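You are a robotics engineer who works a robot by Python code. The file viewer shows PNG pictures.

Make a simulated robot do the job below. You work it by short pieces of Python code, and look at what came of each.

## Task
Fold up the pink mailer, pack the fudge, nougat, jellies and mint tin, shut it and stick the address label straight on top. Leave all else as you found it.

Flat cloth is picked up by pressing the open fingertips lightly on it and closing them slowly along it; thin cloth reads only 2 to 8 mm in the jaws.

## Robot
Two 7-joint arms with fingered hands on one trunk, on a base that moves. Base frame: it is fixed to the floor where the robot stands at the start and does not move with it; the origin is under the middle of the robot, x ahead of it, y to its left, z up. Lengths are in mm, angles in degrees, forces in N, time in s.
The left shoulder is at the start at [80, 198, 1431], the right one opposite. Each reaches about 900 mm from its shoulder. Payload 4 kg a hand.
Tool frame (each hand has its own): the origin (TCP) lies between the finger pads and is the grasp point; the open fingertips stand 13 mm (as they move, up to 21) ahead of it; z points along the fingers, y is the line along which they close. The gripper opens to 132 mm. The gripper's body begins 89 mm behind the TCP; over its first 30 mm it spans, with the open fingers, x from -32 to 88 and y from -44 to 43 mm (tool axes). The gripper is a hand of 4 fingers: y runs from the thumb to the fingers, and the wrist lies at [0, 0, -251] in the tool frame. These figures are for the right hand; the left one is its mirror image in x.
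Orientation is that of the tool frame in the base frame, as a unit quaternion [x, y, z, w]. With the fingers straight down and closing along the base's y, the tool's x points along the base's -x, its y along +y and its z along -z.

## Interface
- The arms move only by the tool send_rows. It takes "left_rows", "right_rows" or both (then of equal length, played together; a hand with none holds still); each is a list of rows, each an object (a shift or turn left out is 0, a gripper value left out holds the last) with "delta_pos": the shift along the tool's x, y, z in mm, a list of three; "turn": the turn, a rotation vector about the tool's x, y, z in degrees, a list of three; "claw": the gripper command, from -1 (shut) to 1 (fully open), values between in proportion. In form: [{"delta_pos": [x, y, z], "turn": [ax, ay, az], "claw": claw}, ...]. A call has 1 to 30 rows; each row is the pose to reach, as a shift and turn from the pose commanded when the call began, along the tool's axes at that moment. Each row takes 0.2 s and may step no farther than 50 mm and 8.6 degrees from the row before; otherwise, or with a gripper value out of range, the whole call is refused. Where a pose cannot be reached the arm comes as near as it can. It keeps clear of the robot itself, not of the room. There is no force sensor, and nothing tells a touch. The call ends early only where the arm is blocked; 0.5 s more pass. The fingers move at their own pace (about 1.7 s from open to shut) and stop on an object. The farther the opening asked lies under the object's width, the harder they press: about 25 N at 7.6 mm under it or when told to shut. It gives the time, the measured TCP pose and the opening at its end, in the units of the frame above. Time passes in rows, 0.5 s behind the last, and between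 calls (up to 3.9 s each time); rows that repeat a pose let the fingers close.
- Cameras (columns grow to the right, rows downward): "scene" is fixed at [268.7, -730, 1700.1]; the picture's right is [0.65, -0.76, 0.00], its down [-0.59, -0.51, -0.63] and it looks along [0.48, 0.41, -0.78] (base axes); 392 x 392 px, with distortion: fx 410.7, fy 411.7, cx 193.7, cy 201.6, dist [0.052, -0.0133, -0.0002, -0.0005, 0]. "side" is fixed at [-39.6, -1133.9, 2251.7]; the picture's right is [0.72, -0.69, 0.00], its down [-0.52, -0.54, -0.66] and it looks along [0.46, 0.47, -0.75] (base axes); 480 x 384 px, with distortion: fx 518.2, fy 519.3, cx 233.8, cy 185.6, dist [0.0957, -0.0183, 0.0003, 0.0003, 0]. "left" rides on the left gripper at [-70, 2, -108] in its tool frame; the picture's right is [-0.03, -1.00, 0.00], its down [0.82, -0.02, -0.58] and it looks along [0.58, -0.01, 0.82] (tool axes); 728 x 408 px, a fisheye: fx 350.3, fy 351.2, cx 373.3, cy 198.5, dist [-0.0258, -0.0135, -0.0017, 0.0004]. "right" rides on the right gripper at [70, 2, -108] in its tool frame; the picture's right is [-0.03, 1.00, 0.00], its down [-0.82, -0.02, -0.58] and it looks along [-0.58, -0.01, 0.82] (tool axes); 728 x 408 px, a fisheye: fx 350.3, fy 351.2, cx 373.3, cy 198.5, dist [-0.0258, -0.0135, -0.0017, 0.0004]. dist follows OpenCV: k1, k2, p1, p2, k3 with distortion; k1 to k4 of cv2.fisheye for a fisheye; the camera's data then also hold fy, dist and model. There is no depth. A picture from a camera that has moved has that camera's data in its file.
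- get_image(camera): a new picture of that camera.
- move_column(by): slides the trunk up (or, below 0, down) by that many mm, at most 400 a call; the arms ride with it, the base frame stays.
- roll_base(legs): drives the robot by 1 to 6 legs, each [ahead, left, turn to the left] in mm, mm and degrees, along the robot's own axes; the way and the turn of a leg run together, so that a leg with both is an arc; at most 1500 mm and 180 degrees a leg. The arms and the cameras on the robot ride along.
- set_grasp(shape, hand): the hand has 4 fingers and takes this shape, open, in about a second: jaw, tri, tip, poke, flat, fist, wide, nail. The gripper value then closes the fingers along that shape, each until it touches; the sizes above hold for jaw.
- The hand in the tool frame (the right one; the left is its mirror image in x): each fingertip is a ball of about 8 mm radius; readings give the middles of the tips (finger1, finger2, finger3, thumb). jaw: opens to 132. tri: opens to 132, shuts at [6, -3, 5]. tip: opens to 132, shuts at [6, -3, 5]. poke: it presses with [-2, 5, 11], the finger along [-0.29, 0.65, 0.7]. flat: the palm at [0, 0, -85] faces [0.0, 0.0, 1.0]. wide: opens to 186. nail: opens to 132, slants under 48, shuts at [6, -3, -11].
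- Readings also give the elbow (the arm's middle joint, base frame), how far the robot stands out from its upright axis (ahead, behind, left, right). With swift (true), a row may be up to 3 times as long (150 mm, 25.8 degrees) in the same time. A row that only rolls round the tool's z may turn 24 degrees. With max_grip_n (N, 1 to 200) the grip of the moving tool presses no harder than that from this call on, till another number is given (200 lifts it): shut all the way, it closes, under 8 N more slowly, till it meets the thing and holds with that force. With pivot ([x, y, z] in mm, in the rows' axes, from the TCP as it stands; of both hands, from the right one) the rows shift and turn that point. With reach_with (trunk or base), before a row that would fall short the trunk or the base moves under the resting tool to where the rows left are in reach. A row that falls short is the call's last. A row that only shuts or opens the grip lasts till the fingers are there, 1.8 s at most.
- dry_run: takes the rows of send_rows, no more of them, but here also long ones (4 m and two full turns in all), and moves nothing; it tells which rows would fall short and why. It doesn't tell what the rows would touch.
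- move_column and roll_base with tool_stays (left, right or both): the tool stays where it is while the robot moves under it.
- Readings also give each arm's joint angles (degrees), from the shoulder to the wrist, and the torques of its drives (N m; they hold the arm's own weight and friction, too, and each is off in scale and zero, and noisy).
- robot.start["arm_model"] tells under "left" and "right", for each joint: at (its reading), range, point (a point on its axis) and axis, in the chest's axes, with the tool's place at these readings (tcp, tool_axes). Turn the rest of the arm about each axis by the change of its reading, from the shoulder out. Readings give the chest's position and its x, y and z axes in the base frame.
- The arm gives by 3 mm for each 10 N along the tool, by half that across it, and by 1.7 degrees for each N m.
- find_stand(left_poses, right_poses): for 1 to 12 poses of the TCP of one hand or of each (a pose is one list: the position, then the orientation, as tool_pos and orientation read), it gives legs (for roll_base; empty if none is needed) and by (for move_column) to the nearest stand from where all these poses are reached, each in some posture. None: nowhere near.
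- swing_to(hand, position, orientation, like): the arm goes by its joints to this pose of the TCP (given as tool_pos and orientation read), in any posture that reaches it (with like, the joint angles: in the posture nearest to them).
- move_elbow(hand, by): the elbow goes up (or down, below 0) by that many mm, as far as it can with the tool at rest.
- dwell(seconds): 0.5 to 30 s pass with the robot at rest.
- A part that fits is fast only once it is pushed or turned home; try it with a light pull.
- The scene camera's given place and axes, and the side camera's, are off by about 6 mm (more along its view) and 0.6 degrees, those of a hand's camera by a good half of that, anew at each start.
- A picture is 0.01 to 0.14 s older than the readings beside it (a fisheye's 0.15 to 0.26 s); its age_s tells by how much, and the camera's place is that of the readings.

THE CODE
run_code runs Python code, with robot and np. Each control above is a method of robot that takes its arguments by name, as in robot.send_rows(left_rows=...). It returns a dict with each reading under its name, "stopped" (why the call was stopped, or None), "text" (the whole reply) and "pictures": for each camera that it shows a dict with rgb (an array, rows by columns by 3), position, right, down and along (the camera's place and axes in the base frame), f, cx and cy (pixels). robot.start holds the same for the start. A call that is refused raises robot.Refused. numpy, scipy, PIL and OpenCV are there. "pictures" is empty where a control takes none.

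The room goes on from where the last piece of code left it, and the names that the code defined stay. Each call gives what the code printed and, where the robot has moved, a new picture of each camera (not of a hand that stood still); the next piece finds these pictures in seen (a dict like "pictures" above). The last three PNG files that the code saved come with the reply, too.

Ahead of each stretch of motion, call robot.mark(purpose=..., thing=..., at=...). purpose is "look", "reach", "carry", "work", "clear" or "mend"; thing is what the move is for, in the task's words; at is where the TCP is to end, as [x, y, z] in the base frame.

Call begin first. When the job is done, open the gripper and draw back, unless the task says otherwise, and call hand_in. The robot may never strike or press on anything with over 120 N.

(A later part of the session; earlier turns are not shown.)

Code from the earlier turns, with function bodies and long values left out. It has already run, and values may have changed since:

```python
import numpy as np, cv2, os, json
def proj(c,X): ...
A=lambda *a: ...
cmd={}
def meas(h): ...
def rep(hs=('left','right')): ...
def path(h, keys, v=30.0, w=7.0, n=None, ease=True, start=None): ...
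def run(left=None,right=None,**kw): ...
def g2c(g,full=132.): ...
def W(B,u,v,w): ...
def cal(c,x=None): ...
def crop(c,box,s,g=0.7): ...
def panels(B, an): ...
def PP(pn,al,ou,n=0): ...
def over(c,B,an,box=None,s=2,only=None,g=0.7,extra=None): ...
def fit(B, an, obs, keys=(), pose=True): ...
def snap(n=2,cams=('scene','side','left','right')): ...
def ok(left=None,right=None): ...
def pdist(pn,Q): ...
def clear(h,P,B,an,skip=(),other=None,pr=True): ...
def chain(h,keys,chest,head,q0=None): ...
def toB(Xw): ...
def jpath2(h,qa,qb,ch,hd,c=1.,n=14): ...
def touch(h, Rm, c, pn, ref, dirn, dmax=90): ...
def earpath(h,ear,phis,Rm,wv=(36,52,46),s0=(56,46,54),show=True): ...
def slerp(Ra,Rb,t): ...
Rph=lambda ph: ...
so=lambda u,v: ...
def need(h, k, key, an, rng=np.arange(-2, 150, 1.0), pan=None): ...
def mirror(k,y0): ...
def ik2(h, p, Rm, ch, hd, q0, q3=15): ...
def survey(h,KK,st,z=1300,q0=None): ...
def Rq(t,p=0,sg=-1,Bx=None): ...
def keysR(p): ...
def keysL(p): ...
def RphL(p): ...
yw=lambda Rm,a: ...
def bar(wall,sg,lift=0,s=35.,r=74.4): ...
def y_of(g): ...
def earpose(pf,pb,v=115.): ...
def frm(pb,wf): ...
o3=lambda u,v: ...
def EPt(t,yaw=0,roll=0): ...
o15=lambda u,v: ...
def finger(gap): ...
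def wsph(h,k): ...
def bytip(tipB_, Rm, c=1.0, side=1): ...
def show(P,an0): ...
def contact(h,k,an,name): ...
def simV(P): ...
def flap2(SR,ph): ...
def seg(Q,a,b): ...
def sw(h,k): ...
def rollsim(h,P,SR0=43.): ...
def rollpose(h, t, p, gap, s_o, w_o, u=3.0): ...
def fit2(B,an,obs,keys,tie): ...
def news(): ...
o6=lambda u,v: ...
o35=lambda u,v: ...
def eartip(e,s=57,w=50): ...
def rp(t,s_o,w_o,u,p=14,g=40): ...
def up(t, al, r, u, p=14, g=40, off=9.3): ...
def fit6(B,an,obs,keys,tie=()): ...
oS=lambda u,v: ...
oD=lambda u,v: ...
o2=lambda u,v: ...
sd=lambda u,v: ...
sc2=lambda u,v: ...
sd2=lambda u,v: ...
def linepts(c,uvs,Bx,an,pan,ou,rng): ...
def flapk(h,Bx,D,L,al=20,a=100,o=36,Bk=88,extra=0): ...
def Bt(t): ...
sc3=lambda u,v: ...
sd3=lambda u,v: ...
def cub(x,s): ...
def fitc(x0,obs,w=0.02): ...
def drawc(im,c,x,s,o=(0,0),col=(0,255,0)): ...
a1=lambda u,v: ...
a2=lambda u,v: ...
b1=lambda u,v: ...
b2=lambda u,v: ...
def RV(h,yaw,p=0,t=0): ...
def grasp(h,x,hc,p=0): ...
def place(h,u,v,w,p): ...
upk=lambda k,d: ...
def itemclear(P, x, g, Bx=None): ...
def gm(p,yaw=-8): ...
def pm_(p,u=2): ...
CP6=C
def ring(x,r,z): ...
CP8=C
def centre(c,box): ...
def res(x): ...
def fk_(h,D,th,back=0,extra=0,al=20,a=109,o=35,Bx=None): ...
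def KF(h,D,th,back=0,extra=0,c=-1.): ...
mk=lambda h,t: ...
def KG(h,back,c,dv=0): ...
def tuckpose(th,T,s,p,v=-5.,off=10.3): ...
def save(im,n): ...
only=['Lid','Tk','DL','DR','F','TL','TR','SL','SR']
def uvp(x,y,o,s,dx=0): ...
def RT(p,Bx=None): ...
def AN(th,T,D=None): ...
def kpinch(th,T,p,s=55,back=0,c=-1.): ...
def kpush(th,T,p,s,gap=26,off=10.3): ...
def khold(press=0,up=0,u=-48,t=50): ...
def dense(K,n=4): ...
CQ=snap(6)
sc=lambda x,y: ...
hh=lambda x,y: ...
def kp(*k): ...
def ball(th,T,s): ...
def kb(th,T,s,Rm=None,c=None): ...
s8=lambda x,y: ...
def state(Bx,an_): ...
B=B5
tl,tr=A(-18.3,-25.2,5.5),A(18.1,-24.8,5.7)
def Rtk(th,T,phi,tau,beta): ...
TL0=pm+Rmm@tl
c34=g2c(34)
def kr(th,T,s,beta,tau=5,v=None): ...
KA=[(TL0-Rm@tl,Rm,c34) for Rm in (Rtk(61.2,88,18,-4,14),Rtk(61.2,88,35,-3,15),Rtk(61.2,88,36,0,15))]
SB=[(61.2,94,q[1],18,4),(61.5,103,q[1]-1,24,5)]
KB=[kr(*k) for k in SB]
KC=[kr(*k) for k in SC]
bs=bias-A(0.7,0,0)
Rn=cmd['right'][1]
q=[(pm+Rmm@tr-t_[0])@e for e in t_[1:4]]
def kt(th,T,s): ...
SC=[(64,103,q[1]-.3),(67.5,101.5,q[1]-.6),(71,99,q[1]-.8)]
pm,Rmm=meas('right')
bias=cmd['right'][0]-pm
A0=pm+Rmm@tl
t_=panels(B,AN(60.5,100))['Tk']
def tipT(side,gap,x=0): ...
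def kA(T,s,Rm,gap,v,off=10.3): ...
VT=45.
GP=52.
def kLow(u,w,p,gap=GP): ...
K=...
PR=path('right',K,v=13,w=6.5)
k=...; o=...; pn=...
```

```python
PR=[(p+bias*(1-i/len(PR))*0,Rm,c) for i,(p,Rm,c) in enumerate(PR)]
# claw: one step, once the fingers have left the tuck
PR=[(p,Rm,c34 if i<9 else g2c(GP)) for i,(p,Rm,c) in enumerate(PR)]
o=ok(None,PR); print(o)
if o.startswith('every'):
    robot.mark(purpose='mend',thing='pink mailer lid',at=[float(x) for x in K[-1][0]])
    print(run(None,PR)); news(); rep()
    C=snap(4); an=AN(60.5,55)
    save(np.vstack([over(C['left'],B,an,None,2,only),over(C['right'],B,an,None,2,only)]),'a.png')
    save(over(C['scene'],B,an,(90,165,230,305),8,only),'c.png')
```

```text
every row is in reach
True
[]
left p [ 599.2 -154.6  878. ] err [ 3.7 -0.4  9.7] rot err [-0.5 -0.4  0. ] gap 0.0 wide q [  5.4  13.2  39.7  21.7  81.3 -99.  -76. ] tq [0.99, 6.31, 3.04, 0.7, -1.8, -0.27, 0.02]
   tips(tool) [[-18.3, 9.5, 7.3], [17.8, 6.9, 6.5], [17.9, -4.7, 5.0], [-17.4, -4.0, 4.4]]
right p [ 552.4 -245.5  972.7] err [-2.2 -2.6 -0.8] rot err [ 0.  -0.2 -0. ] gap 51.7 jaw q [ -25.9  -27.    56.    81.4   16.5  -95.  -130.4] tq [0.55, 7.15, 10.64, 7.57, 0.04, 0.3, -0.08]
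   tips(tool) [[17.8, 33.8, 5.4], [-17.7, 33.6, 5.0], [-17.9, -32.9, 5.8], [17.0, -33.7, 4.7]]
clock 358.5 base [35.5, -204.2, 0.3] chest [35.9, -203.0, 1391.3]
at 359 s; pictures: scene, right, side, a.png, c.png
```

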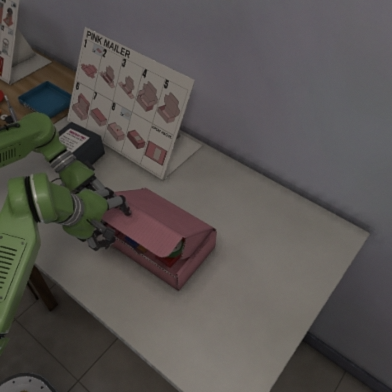

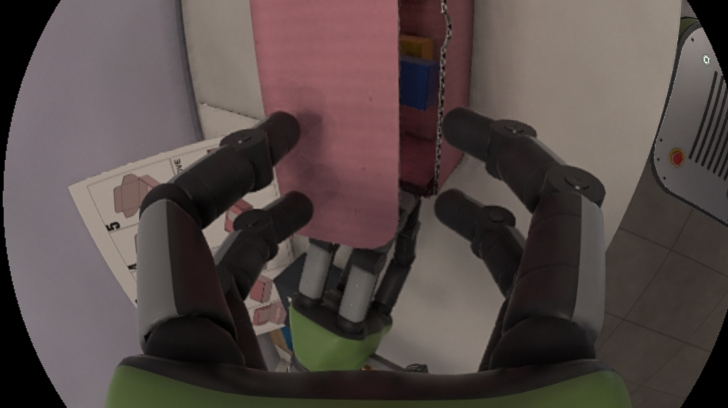

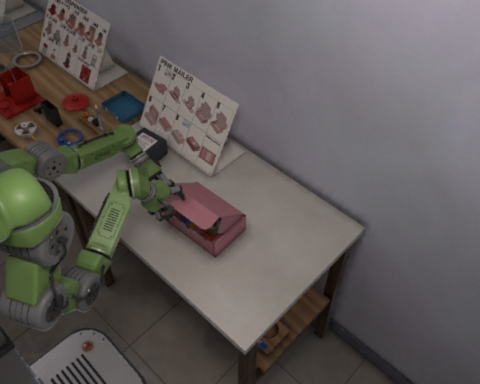

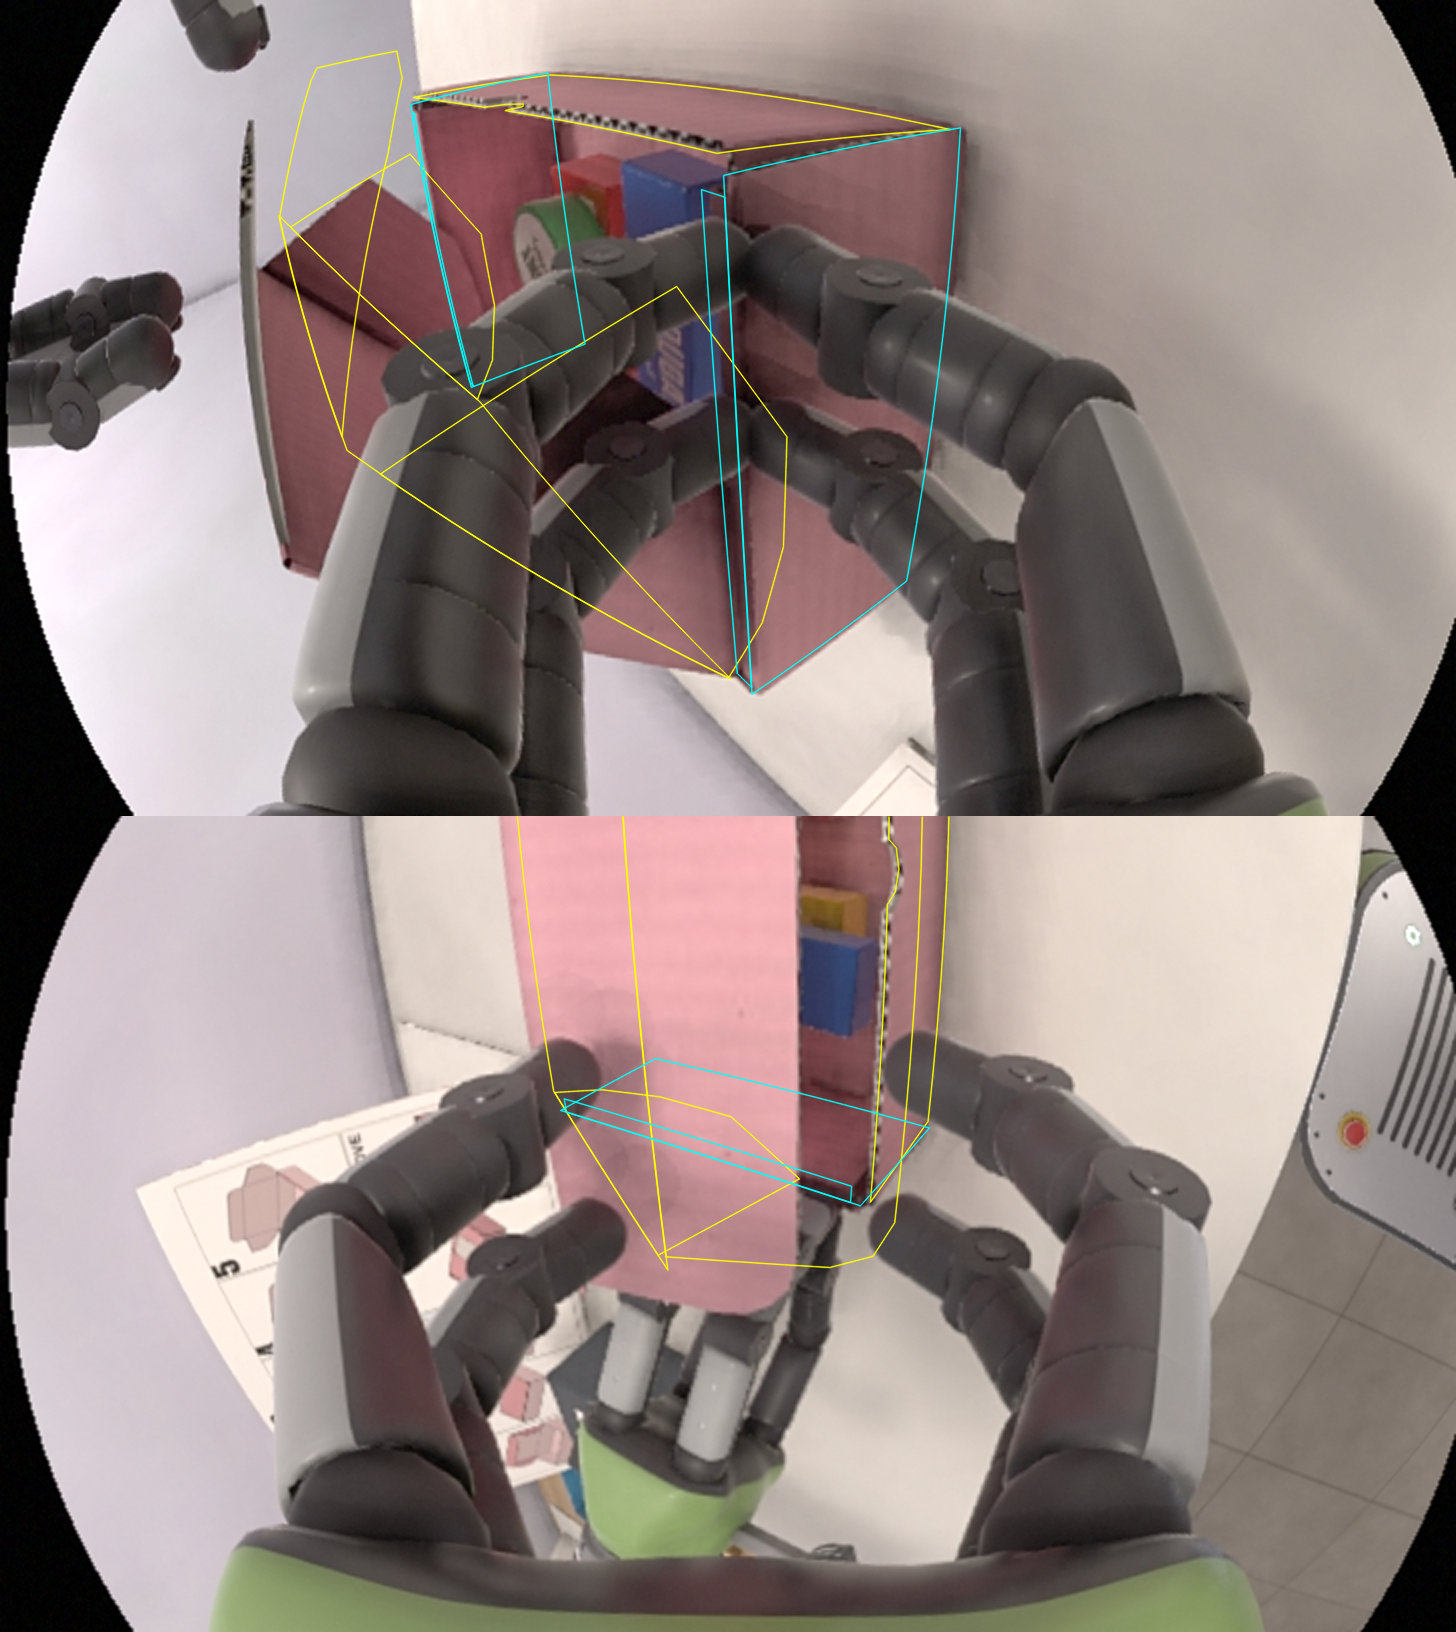

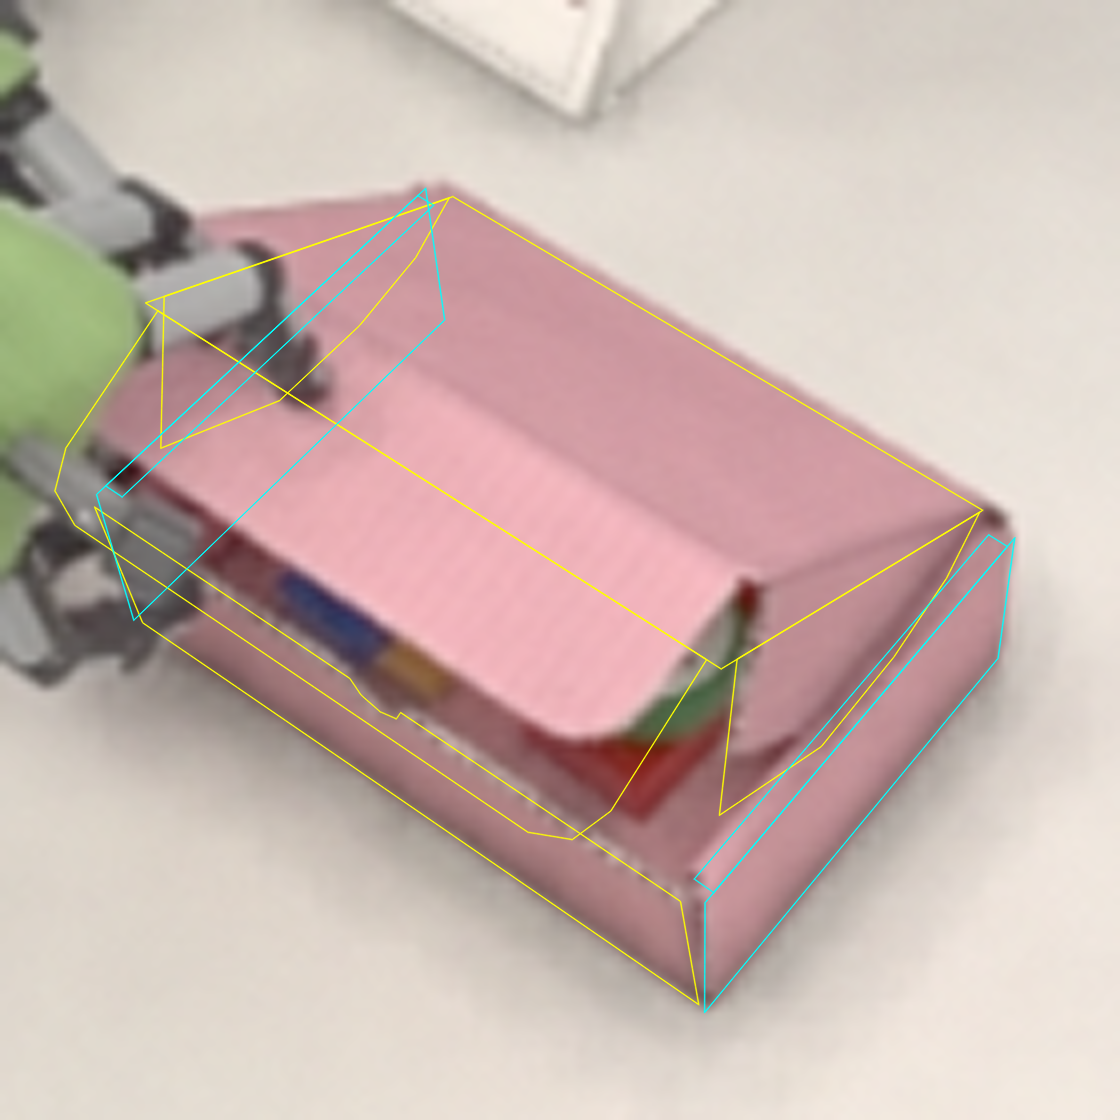

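```python
C=snap(6); L_,R_=C['left'],C['right']
s9=lambda x,y:uvp(x,y,(90,165),8)
obs=[(C['scene'],s9(745,578),'Lid',-107.5,148),(L_,hh(290,568),'Lid',107.5,148),(L_,hh(371,180),'DR',121,61.5),(L_,hh(265,268),'DR',140,0),(C['scene'],s9(738,755),'DR',121,61.5)]
an6=AN(49,62)
for it in range(4):
    ob=obs+linepts(R_,[hh(799,830),hh(799,1000),hh(798,1150)],B,an6,'Tk',65,(-85,85))+linepts(L_,[hh(253,130),hh(250,200)],B,an6,'Tk',65,(-86,86))+linepts(R_,[hh(505,830),hh(522,1000)],B,an6,'Tk',0,(-100,100))
    _,an6=fit(B,an6,ob,('Lid','Tk','DR'),pose=False)
state(B,an6)
TH6=an6['Lid']+an6['Bk']-90; T6=an6['Tk']
def kL2(th,T,s,p,off=10.3,gap=GP):
    Rm=RT(p); return (PP(panels(B,AN(th,T))['Tk'],VT,s,-off)-Rm@tipT(1,gap),Rm,g2c(gap))
def info(k,th,T):
    an_=AN(th,T); pn=panels(B,an_); Q,r_=wsph('right',k); y=((Q-k[0])@k[1])[:,1]; gap=(k[2]+1)*66
    up=k[0]+k[1]@tipT(-1,gap); lo=k[0]+k[1]@tipT(1,gap); d=lambda n,m:round((pdist(pn[n],Q[m])-r_[m]).min(),1)
    print((round(th,1),round(T)),'lo',np.round(toB(lo))[[0,2]],'up',np.round(toB(up))[[0,2]],'along',round((up-pn['Lid'][0])@pn['Lid'][2]),'upLid',d('Lid',y<0),'upTk',d('Tk',y<0),'loTk',d('Tk',y>0),'loF',d('F',y>0),'tip',np.round(toB(PP(pn['Tk'],0,65,-2.5)))[[0,2]],clear('right',[k],B,an_,skip=('Tk','Lid','F'),other=[(*meas('left'),-1.)],pr=False))
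ST=[(TH6,T6,53,25,22),(TH6,T6,53,24,10.3),(50,75,52,32,10.3),(51.5,90,51,42,10.3),(53,103,50,49,10.3)]
for s in ST: info(kL2(*s),*s[:2])
```

```text
fit [ 652.8 -281.1    4. ] {'Lid': 52.5, 'Tk': 58.8, 'DR': 89.9} res [ 1.3  8.5  5.1  5.3  2.5  0.5  2.2  2.8  2.5 14.4  3.3  0.9]
fit [ 652.8 -281.1    4. ] {'Lid': 52.5, 'Tk': 58.4, 'DR': 90.1} res [ 1.3  8.3  4.9  5.2  2.6  0.8  1.4  1.3  0.5 14.8  2.9  0.6]
fit [ 652.8 -281.1    4. ] {'Lid': 52.5, 'Tk': 58.4, 'DR': 90.1} res [ 1.3  8.3  4.9  5.1  2.6  0.9  1.4  1.4  0.4 14.9  2.8  0.5]
fit [ 652.8 -281.1    4. ] {'Lid': 52.5, 'Tk': 58.4, 'DR': 90.1} res [ 1.3  8.3  4.9  5.1  2.6  0.9  1.4  1.4  0.4 14.9  2.8  0.5]
theta 49.9 T 58.4
tips on tuck [array([ 24.8,  91.1, -10.1]), array([ 60.3,  91. , -10.5]), array([ 60.5,  26.5, -26.9]), array([ 25.6,  26. , -28.2])]
L [[-63.5, 119.3, 78.2], [-27.3, 119.6, 78.0], [-26.5, 128.2, 70.0], [-61.8, 130.1, 69.7]]
R [[-122.9, 24.8, 147.9], [-123.0, 60.3, 148.3], [-66.9, 60.5, 184.1], [-66.9, 25.6, 185.4]]
crease [-33.3  -0.  166.8]
tip [-95.   -0.  146.5]
tip out [-95.8   0.  148.8]
rim [-81.   -0.   70.4]
hinge [79.8 -0.  71.4]
(np.float64(49.9), 58) lo [-91. 171.] up [-29. 200.] along 166 upLid 22.9 upTk 22.8 loTk 11.4 loF 91.9 tip [-96. 149.] ['DL:50']
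(np.float64(49.9), 58) lo [-87. 160.] up [-25. 188.] along 155 upLid 12.0 upTk 12.2 loTk -0.3 loF 80.5 tip [-96. 149.] ['DL:43']
(50, 75) lo [-82. 145.] up [-24. 181.] along 150 upLid 6.7 upTk 7.5 loTk -0.3 loF 65.6 tip [-88. 131.] ['DL:41']
(51.5, 90) lo [-76. 130.] up [-25. 176.] along 147 upLid 5.5 upTk 6.9 loTk -0.3 loF 50.8 tip [-78. 114.] ['DL:40']
(53, 103) lo [-68. 119.] up [-23. 170.] along 142 upLid 6.2 upTk 9.1 loTk -0.3 loF 41.5 tip [-67. 102.] ['DL:40']
at 359 s; pictures: none, as the robot has not moved
```

```python
from scipy.optimize import brentq
def pstar(th,T,s,off=10.3):
    pn=panels(B,AN(th,T))['Lid']
    return brentq(lambda p:((k:=kL2(th,T,s,p,off))[0]+k[1]@tipT(-1,GP)-pn[0])@pn[3]+10.3,-10,80)
S1=[(50,59,76,31,21),(50,59,56,28,19),(50,59,50,27,10.3),(51,76,49,34,10.3),(53,92,47.5,41,10.3)]+[(th,T,s,pstar(th,T,s),10.3) for th,T,s in[(56,103,46),(60,104.5,45)]]
S2=[(th,T,s,pstar(th,T,s,off),off) for th,T,s,off in[(65,103.5,43,10.3),(70,100,38,10.3),(73,95,31,12),(77,91,22,17)]]
for s in S1+S2: print(round(s[3]),end=' '); info(kL2(*s),*s[:2])
print([np.round(x[0]).astype(int).tolist() for x in chain('right',[kL2(*s)[:2] for s in S1+S2],None,None)])
```

```text
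31 (50, 59) lo [-112.  162.] up [-54. 197.] along 183 upLid 26.8 upTk 24.5 loTk 13.3 loF 86.9 tip [-96. 148.] ['DL:54']
28 (50, 59) lo [-93. 166.] up [-33. 198.] along 168 upLid 21.4 upTk 21.2 loTk 8.4 loF 87.3 tip [-96. 148.] ['DL:50']
27 (50, 59) lo [-84. 160.] up [-24. 191.] along 156 upLid 15.8 upTk 16.0 loTk -0.3 loF 80.5 tip [-96. 148.] ['DL:45']
34 (51, 76) lo [-81. 143.] up [-24. 181.] along 150 upLid 9.5 upTk 10.4 loTk -0.3 loF 63.7 tip [-89. 127.] ['DL:42']
41 (53, 92) lo [-74. 127.] up [-23. 172.] along 142 upLid 8.1 upTk 10.6 loTk -0.3 loF 48.5 tip [-78. 109.] ['DL:40']
24 (56, 103) lo [-69. 115.] up [ -7. 142.] along 111 upLid -0.3 upTk 23.7 loTk -0.3 loF 37.3 tip [-68.  94.] ['DL:38']
26 (60, 104) lo [-70. 105.] up [ -9. 135.] along 109 upLid -0.3 upTk 26.0 loTk -0.3 loF 27.3 tip [-68.  83.] ['DL:38']
28 (65, 104) lo [-73.  94.] up [-13. 126.] along 107 upLid -0.3 upTk 28.1 loTk -0.3 loF 16.1 tip [-70.  71.] ['DL:38']
27 (70, 100) lo [-76.  86.] up [-15. 117.] along 105 upLid -0.3 upTk 32.3 loTk -0.3 loF 8.0 tip [-73.  58.] ['DL:38']
21 (73, 95) lo [-80.  87.] up [-17. 112.] along 104 upLid -0.3 upTk 35.6 loTk 1.4 loF 7.5 tip [-78.  52.] ['DL:38']
16 (77, 91) lo [-86.  87.] up [-20. 105.] along 105 upLid -0.3 upTk 36.1 loTk 6.4 loF 7.5 tip [-80.  42.] ['DL:38']
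[[-25, -24, 58, 78, 20, -100, -130], [-23, -17, 58, 71, 24, -104, -130], [-22, -14, 57, 69, 24, -103, -131], [-24, -19, 53, 74, 16, -91, -134], [-25, -21, 48, 77, 7, -78, -136], [-21, -7, 50, 61, 23, -98, -133], [-22, -9, 49, 63, 20, -93, -135], [-22, -11, 48, 65, 17, -89, -135], [-22, -11, 47, 64, 18, -89, -135], [-21, -7, 48, 59, 23, -95, -134], [-20, -3, 48, 54, 27, -102, -132]]
at 359 s; pictures: none, as the robot has not moved
```

```python
S1=[(50,59,76,31,21),(50,59,56,29,18),(50,60,50,28,10.3),(51,74,49,28,10.3),(53.5,89,47.5,28,10.3),(57,100,46,27.5,10.3),(60,104.5,45,pstar(60,104.5,45),10.3)]
for s in S1: print(round(s[3]),end=' '); info(kL2(*s),*s[:2])
bias=A(2.5,2.4,0.3)
K=[(k[0]+bias,k[1],k[2]) for k in (kL2(*s) for s in S1)]
PR=path('right',K,v=10,w=5); o=ok(None,PR); print(len(PR),o)
if o.startswith('every'):
    robot.mark(purpose='work',thing='pink mailer tuck flap',at=[float(x) for x in K[-1][0]])
    print(run(None,PR)); news(); rep()
    C=snap(4); an=AN(60,104.5)
    save(np.vstack([over(C['left'],B,an,None,2,only),over(C['right'],B,an,None,2,only)]),'a.png')
    save(over(C['scene'],B,an,(90,165,230,305),8,only),'c.png')
```

```text
31 (50, 59) lo [-112.  162.] up [-54. 197.] along 183 upLid 26.8 upTk 24.5 loTk 13.3 loF 86.9 tip [-96. 148.] ['DL:54']
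29 (50, 59) lo [-92. 165.] up [-33. 198.] along 168 upLid 21.5 upTk 21.2 loTk 7.4 loF 86.3 tip [-96. 148.] ['DL:50']
28 (50, 60) lo [-84. 159.] up [-24. 191.] along 156 upLid 15.8 upTk 16.0 loTk -0.3 loF 79.6 tip [-95. 147.] ['DL:45']
28 (51, 74) lo [-81. 145.] up [-21. 177.] along 145 upLid 7.7 upTk 9.2 loTk -0.3 loF 65.3 tip [-90. 129.] ['DL:40']
28 (53.5, 89) lo [-76. 128.] up [-16. 160.] along 130 upLid 3.5 upTk 13.5 loTk -0.3 loF 48.8 tip [-81. 109.] ['DL:39']
28 (57, 100) lo [-72. 114.] up [-11. 145.] along 117 upLid 1.5 upTk 20.8 loTk -0.3 loF 35.4 tip [-72.  93.] ['DL:38']
26 (60, 104) lo [-70. 105.] up [ -9. 135.] along 109 upLid -0.3 upTk 26.0 loTk -0.3 loF 27.3 tip [-68.  83.] ['DL:38']
13 every row is in reach
True
[]
left p [ 599.2 -154.6  878. ] err [ 3.7 -0.4  9.7] rot err [-0.5 -0.4  0. ] gap 0.0 wide q [  5.4  13.3  39.6  21.6  81.3 -98.9 -76. ] tq [1.08, 6.65, 3.09, 0.52, -1.74, -0.47, 0.02]
   tips(tool) [[-18.3, 9.5, 7.3], [17.8, 6.9, 6.5], [17.9, -4.7, 5.0], [-17.4, -4.0, 4.4]]
right p [ 609.5 -237.2  926.2] err [-0.7 -0.4 -0.2] rot err [0.  0.3 0.1] gap 52.4 jaw q [ -21.8   -9.1   49.5   62.4   20.2  -93.4 -134.3] tq [1.56, 9.88, 10.99, 7.51, -0.33, 0.66, -0.08]
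   tips(tool) [[18.2, 35.1, 5.6], [-18.5, 34.8, 4.9], [-17.9, -32.9, 5.8], [17.0, -33.7, 4.7]]
clock 361.6 base [35.5, -204.2, 0.3] chest [35.6, -202.9, 1391.3]
at 362 s; pictures: scene, right, side, a.png, c.png
```

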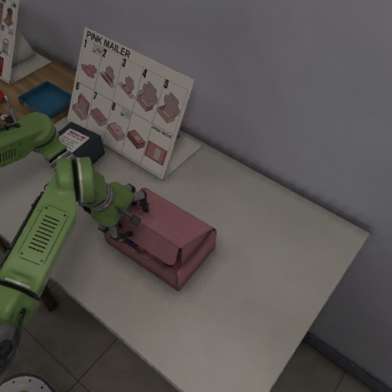

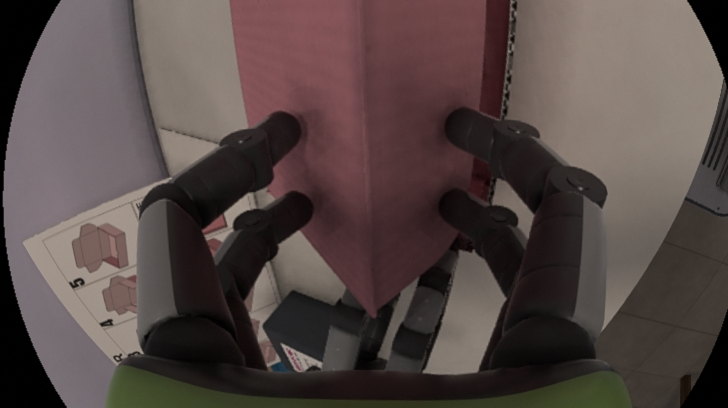

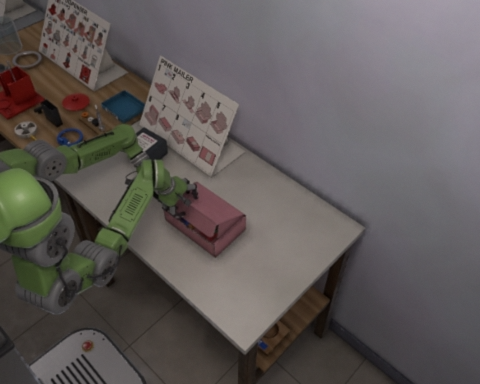

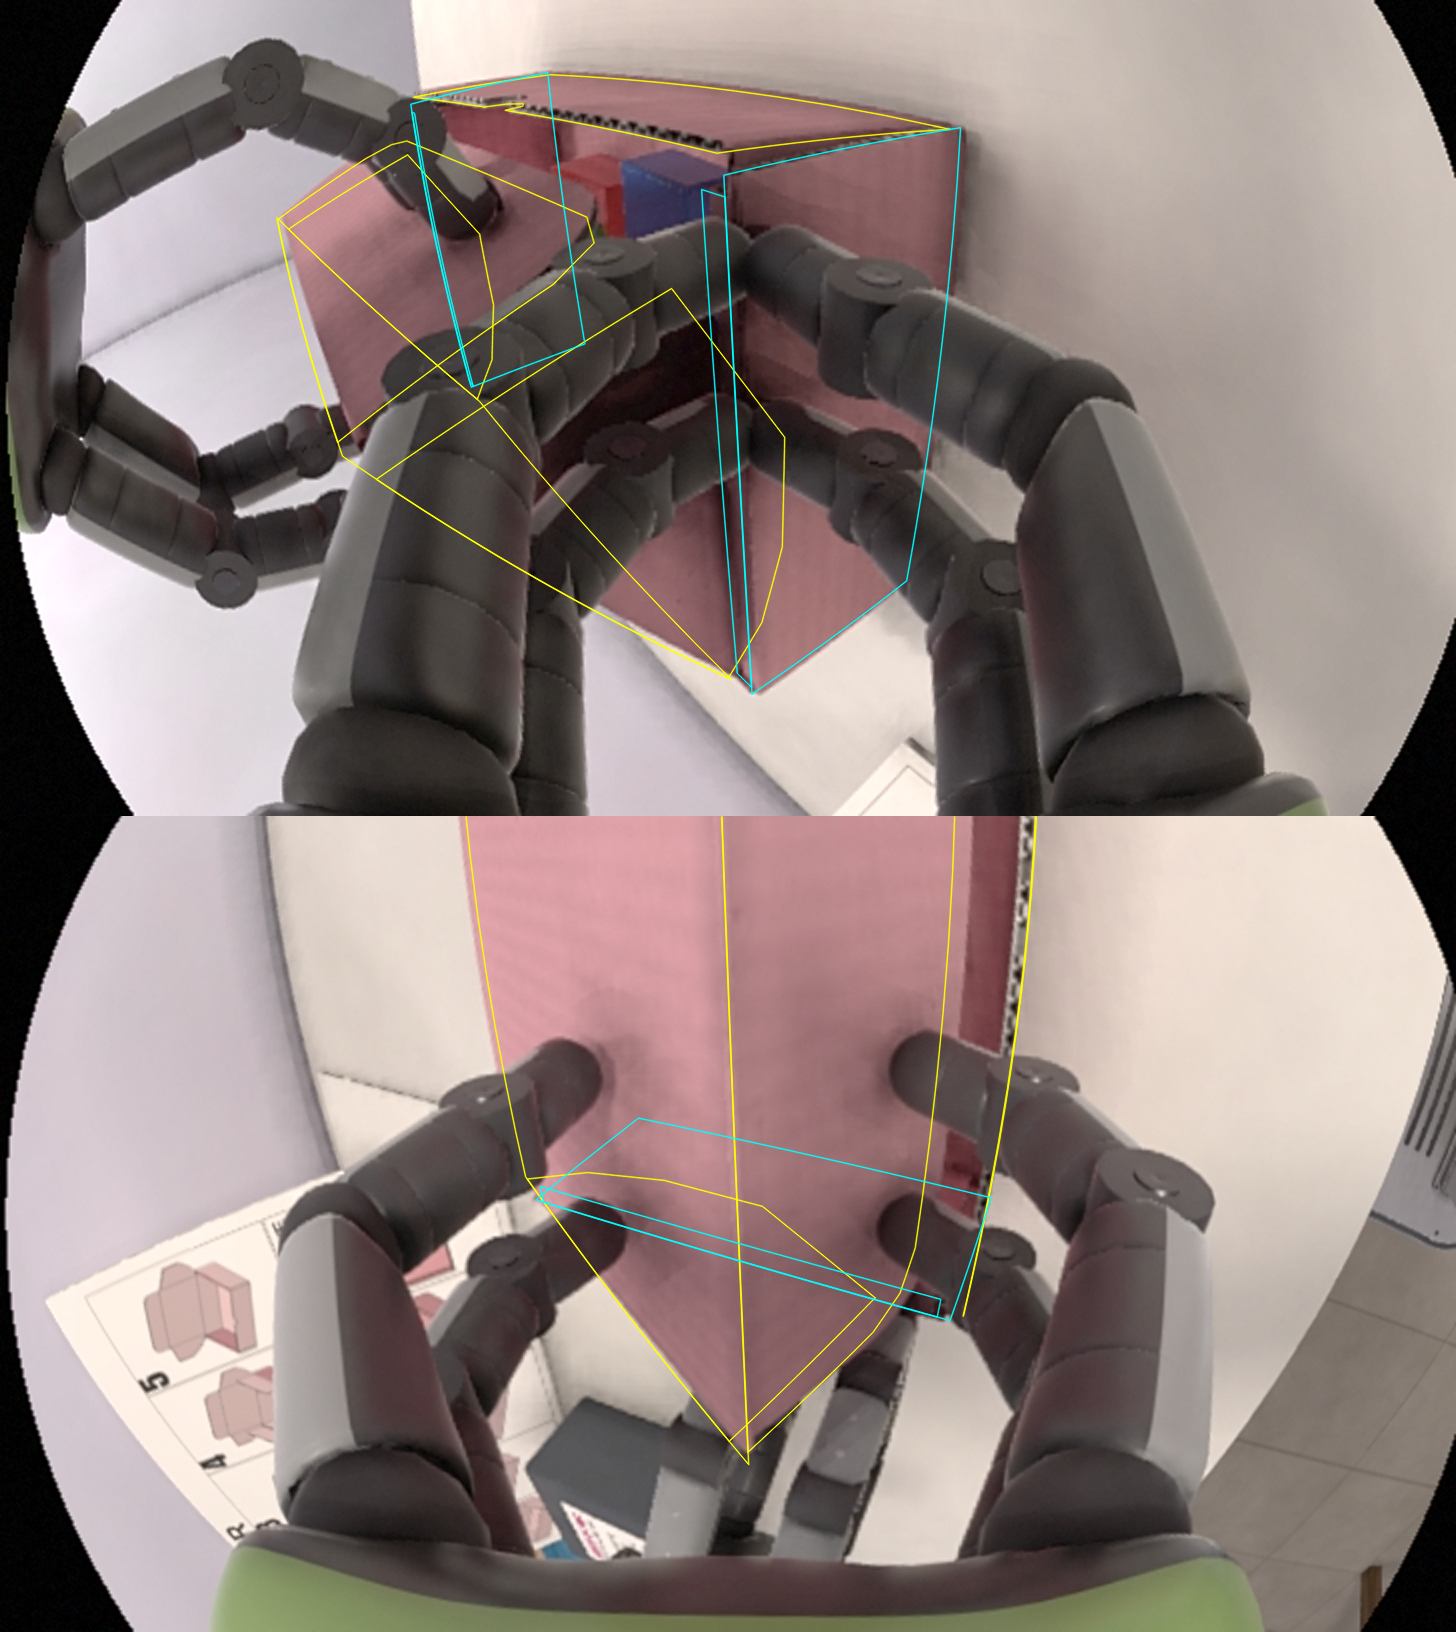

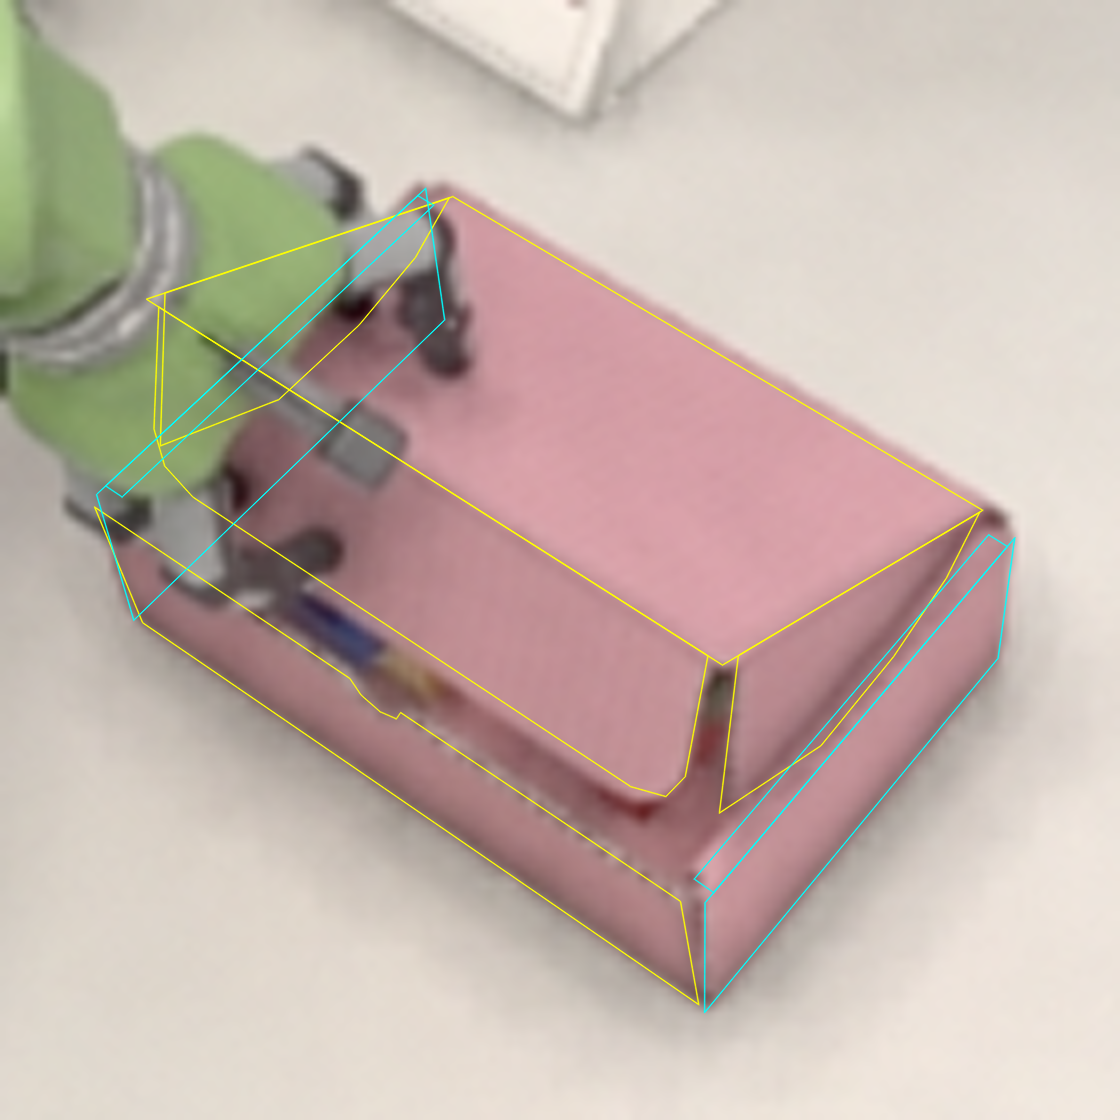

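```python
S2=[(th,T,s,pstar(th,T,s,off),off) for th,T,s,off in[(65,104,43,10.3),(70,101,38,10.3),(74,97,30,10.8)]]
bias=A(2,1,0.3)
K=[(k[0]+bias,k[1],k[2]) for k in (kL2(*s) for s in S2)]
PR=path('right',K,v=5,w=3); o=ok(None,PR); print(len(PR),o)
if o.startswith('every'):
    robot.mark(purpose='work',thing='pink mailer lid',at=[float(x) for x in K[-1][0]])
    print(run(None,PR)); news(); rep()
    C=snap(4); an=AN(74,97)
    save(np.vstack([over(C['left'],B,an,None,2,only),over(C['right'],B,an,None,2,only)]),'a.png')
    save(over(C['scene'],B,an,(90,165,230,305),8,only),'c.png')
```

```text
7 every row is in reach
True
[]
left p [ 599.3 -154.6  878. ] err [ 3.8 -0.4  9.7] rot err [-0.5 -0.4  0. ] gap 0.0 wide q [  5.4  13.3  39.6  21.6  81.3 -98.9 -76. ] tq [0.9, 6.14, 3.4, 0.8, -1.66, -0.46, 0.06]
   tips(tool) [[-18.3, 9.5, 7.3], [17.8, 6.9, 6.5], [17.9, -4.7, 5.0], [-17.4, -4.0, 4.4]]
right p [ 601.4 -239.6  906.6] err [-2.3 -1.   3.1] rot err [ 0.4 -0.4 -0.2] gap 53.0 jaw q [ -21.2   -7.3   48.4   59.1   22.3  -94.8 -134.1] tq [1.24, 9.68, 9.89, 5.82, 0.11, 0.19, -0.07]
   tips(tool) [[17.9, 34.9, 5.8], [-18.5, 34.8, 4.9], [-17.8, -35.4, 5.5], [17.0, -33.7, 4.7]]
clock 363.5 base [35.5, -204.3, 0.3] chest [35.5, -202.9, 1391.3]
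at 363 s; pictures: scene, right, side, a.png, c.png
```

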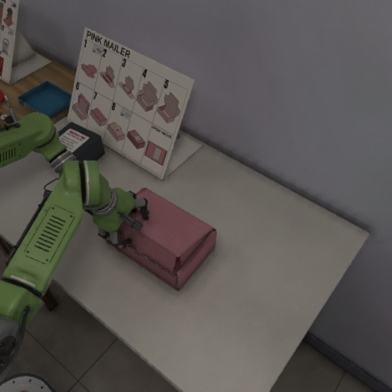

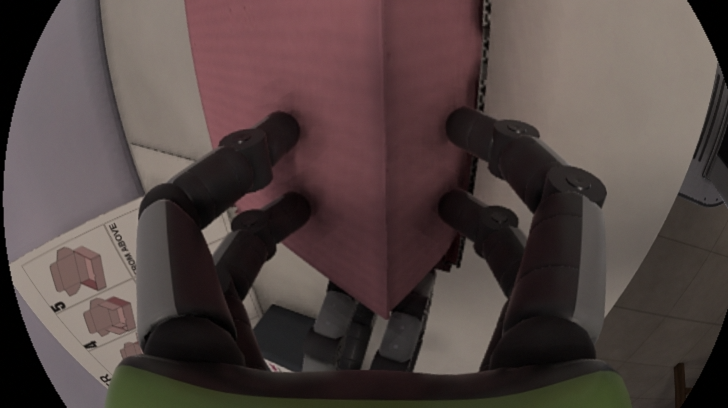

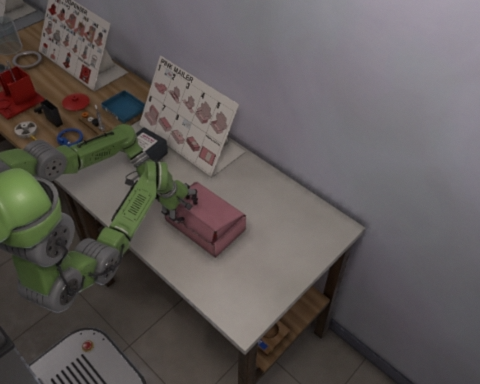

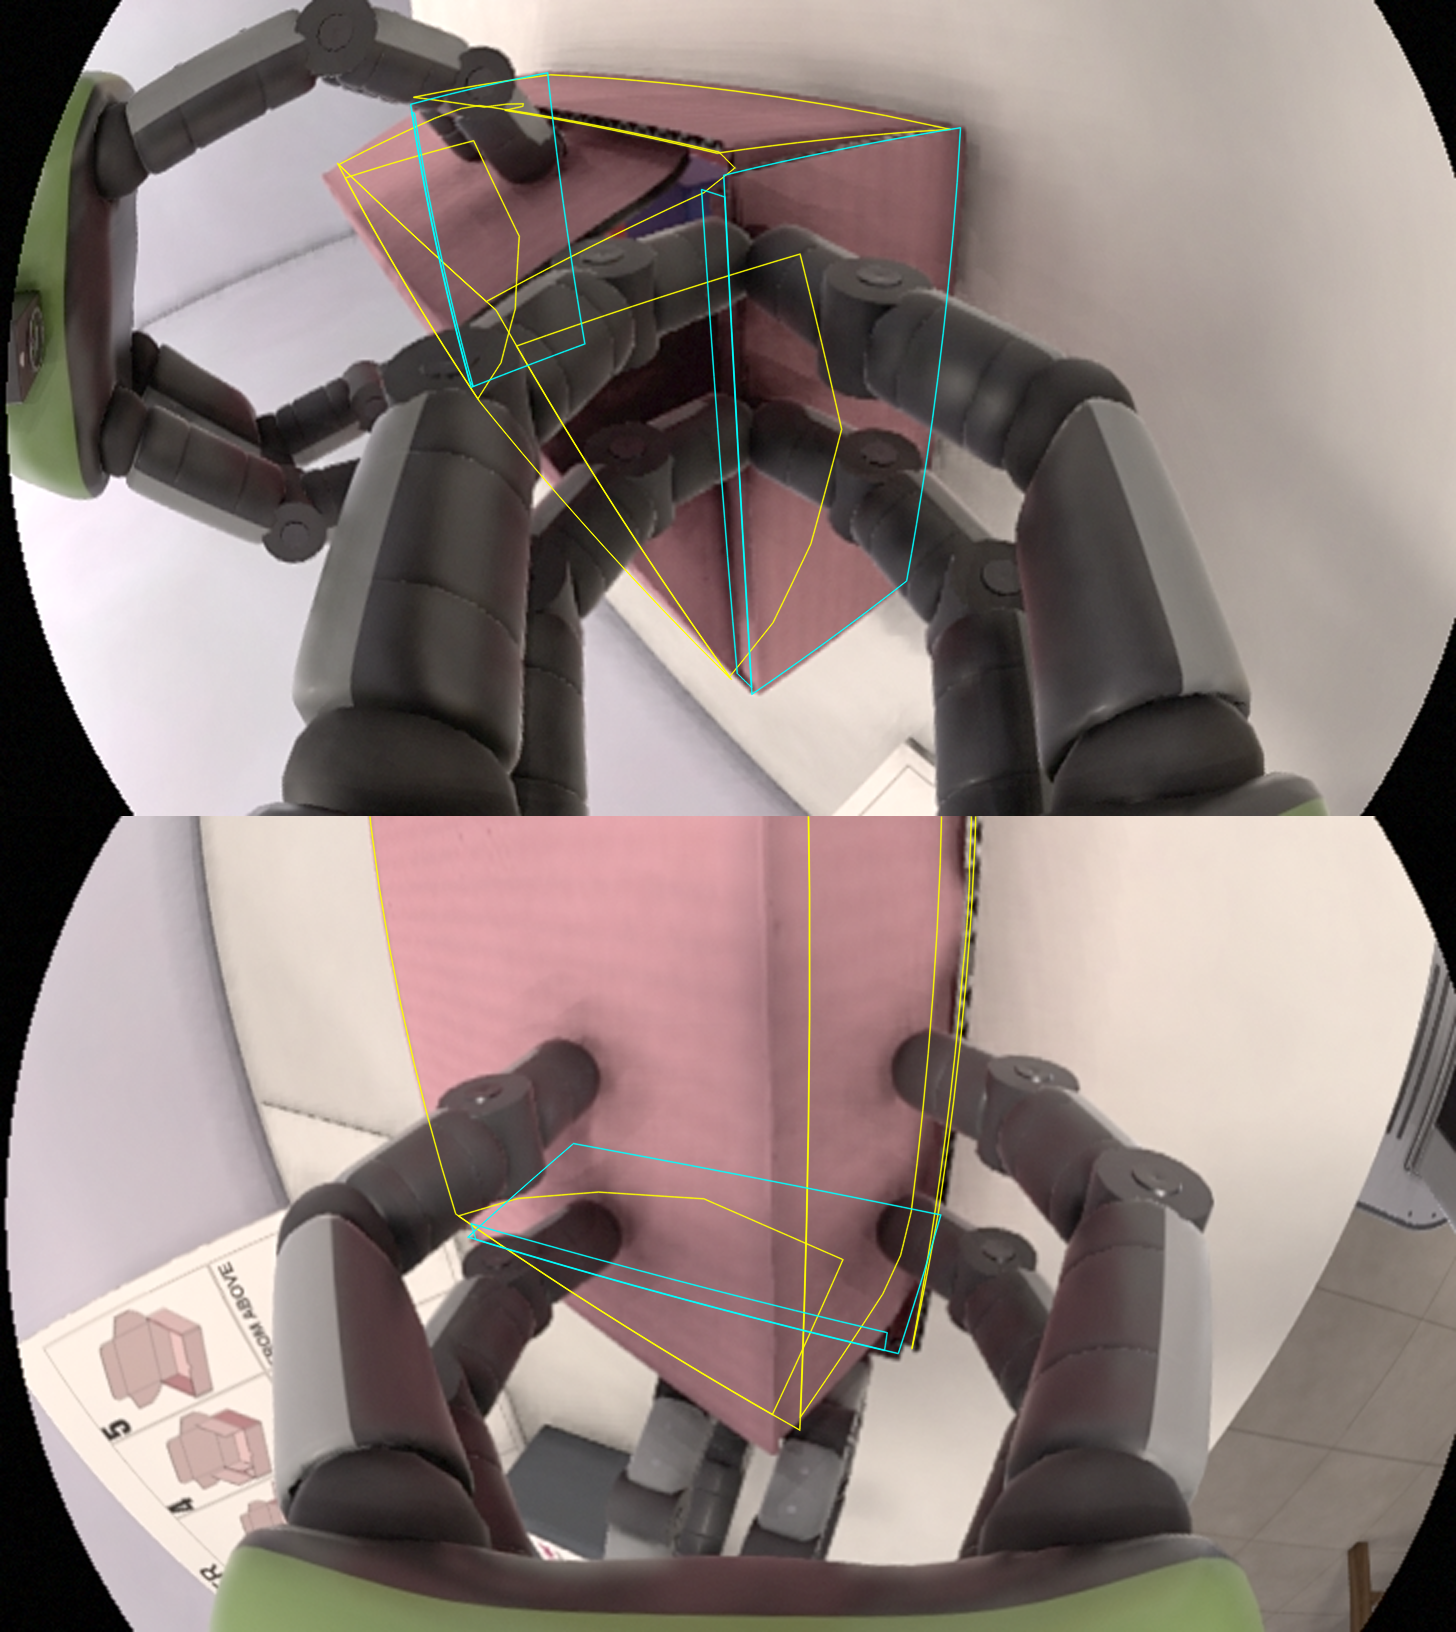

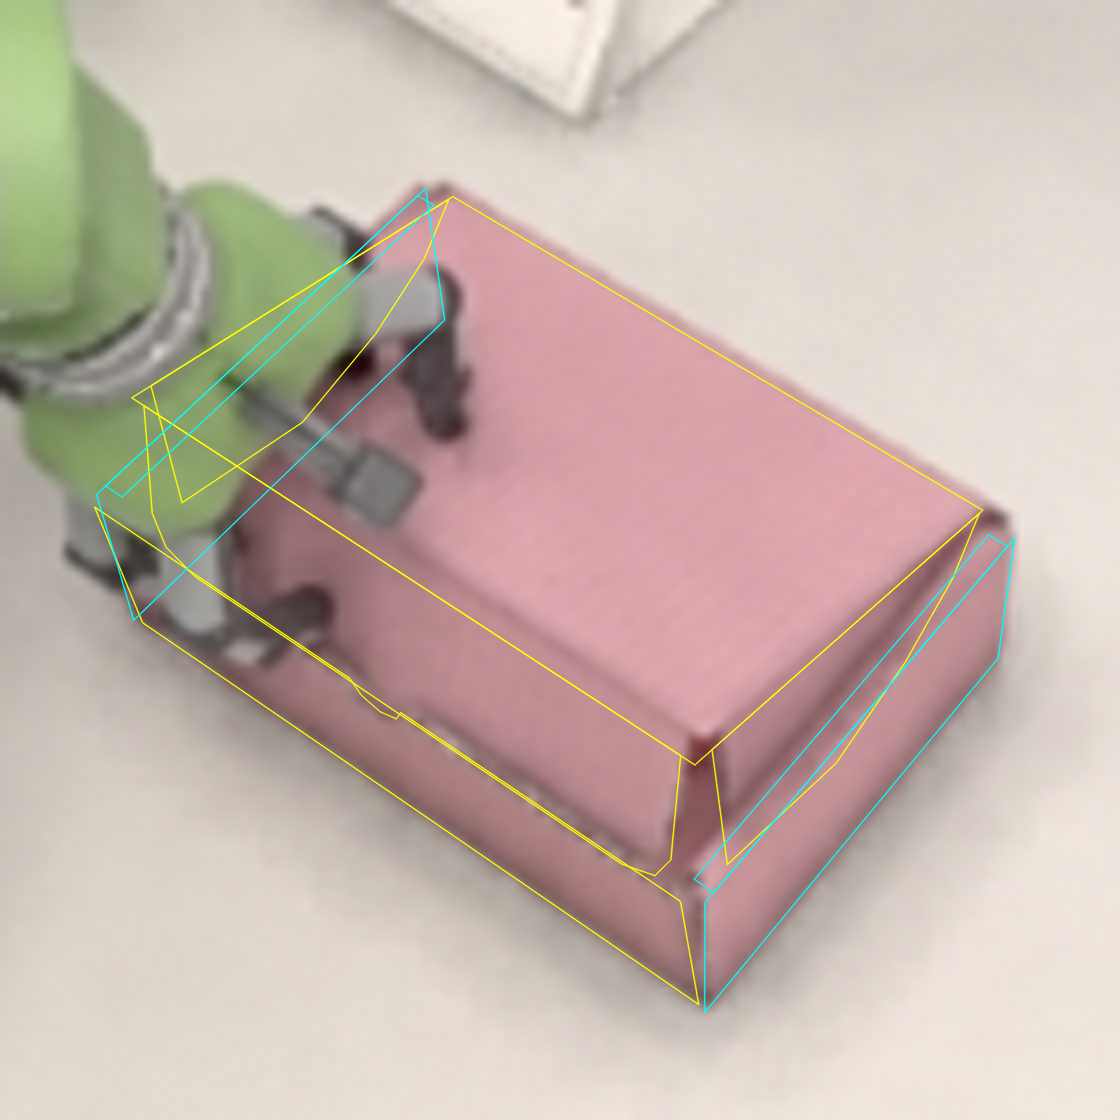

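```python
for n in('CP6','CP8','CP9','CP1','CN','C3','CQ'):
    c=globals()[n]
    if 'left' in c:
        cc=cal(c['left']); print(n,np.round(cc['position']),np.round(proj(cc,A(699,135,869))))
def around(c,X,hw,s,g=0.8):
    u,v=np.round(proj(cal(c),X)).astype(int); H,Wd=c['rgb'].shape[:2]
    x0=int(np.clip(u-hw[0],0,Wd-2*hw[0])); y0=int(np.clip(v-hw[1],0,H-2*hw[1])); print((x0,y0),s)
    return crop(c,(x0,y0,x0+2*hw[0],y0+2*hw[1]),s,g)
X=A(690,135,860)
save(np.hstack([around(CP6['left'],X,(90,90),5),around(CP8['left'],X,(90,90),5)]),'a.png')
save(np.hstack([around(CQ['scene'],X,(36,36),12),around(CQ['side'],X,(27,27),16)]),'b.png')
save(np.vstack([np.ascontiguousarray(crop(CQ['left'],(560,90,680,140),14,0.8)[::-1,::-1]),np.ascontiguousarray(crop(CQ['right'],(608,80,728,130),14,0.8)[::-1,::-1])]),'c.png')
```

```text
CP6 [ 539.  -48. 1082.] [582. 110.]
CP8 [ 541.  -47. 1201.] [537.  40.]
CP9 [ 739.  -23. 1111.] [350673. 351398.]
CP1 [ 573. -172.  998.] [716. 241.]
CN [292. -36. 903.] [430. 521.]
C3 [ 486.  -47. 1067.] [515. 217.]
CQ [ 414. -108.  893.] [610. 113.]
(491, 6) 5
(446, 0) 5
(28, 112) 12
(111, 120) 16
at 363 s; pictures: a.png, b.png, c.png
```

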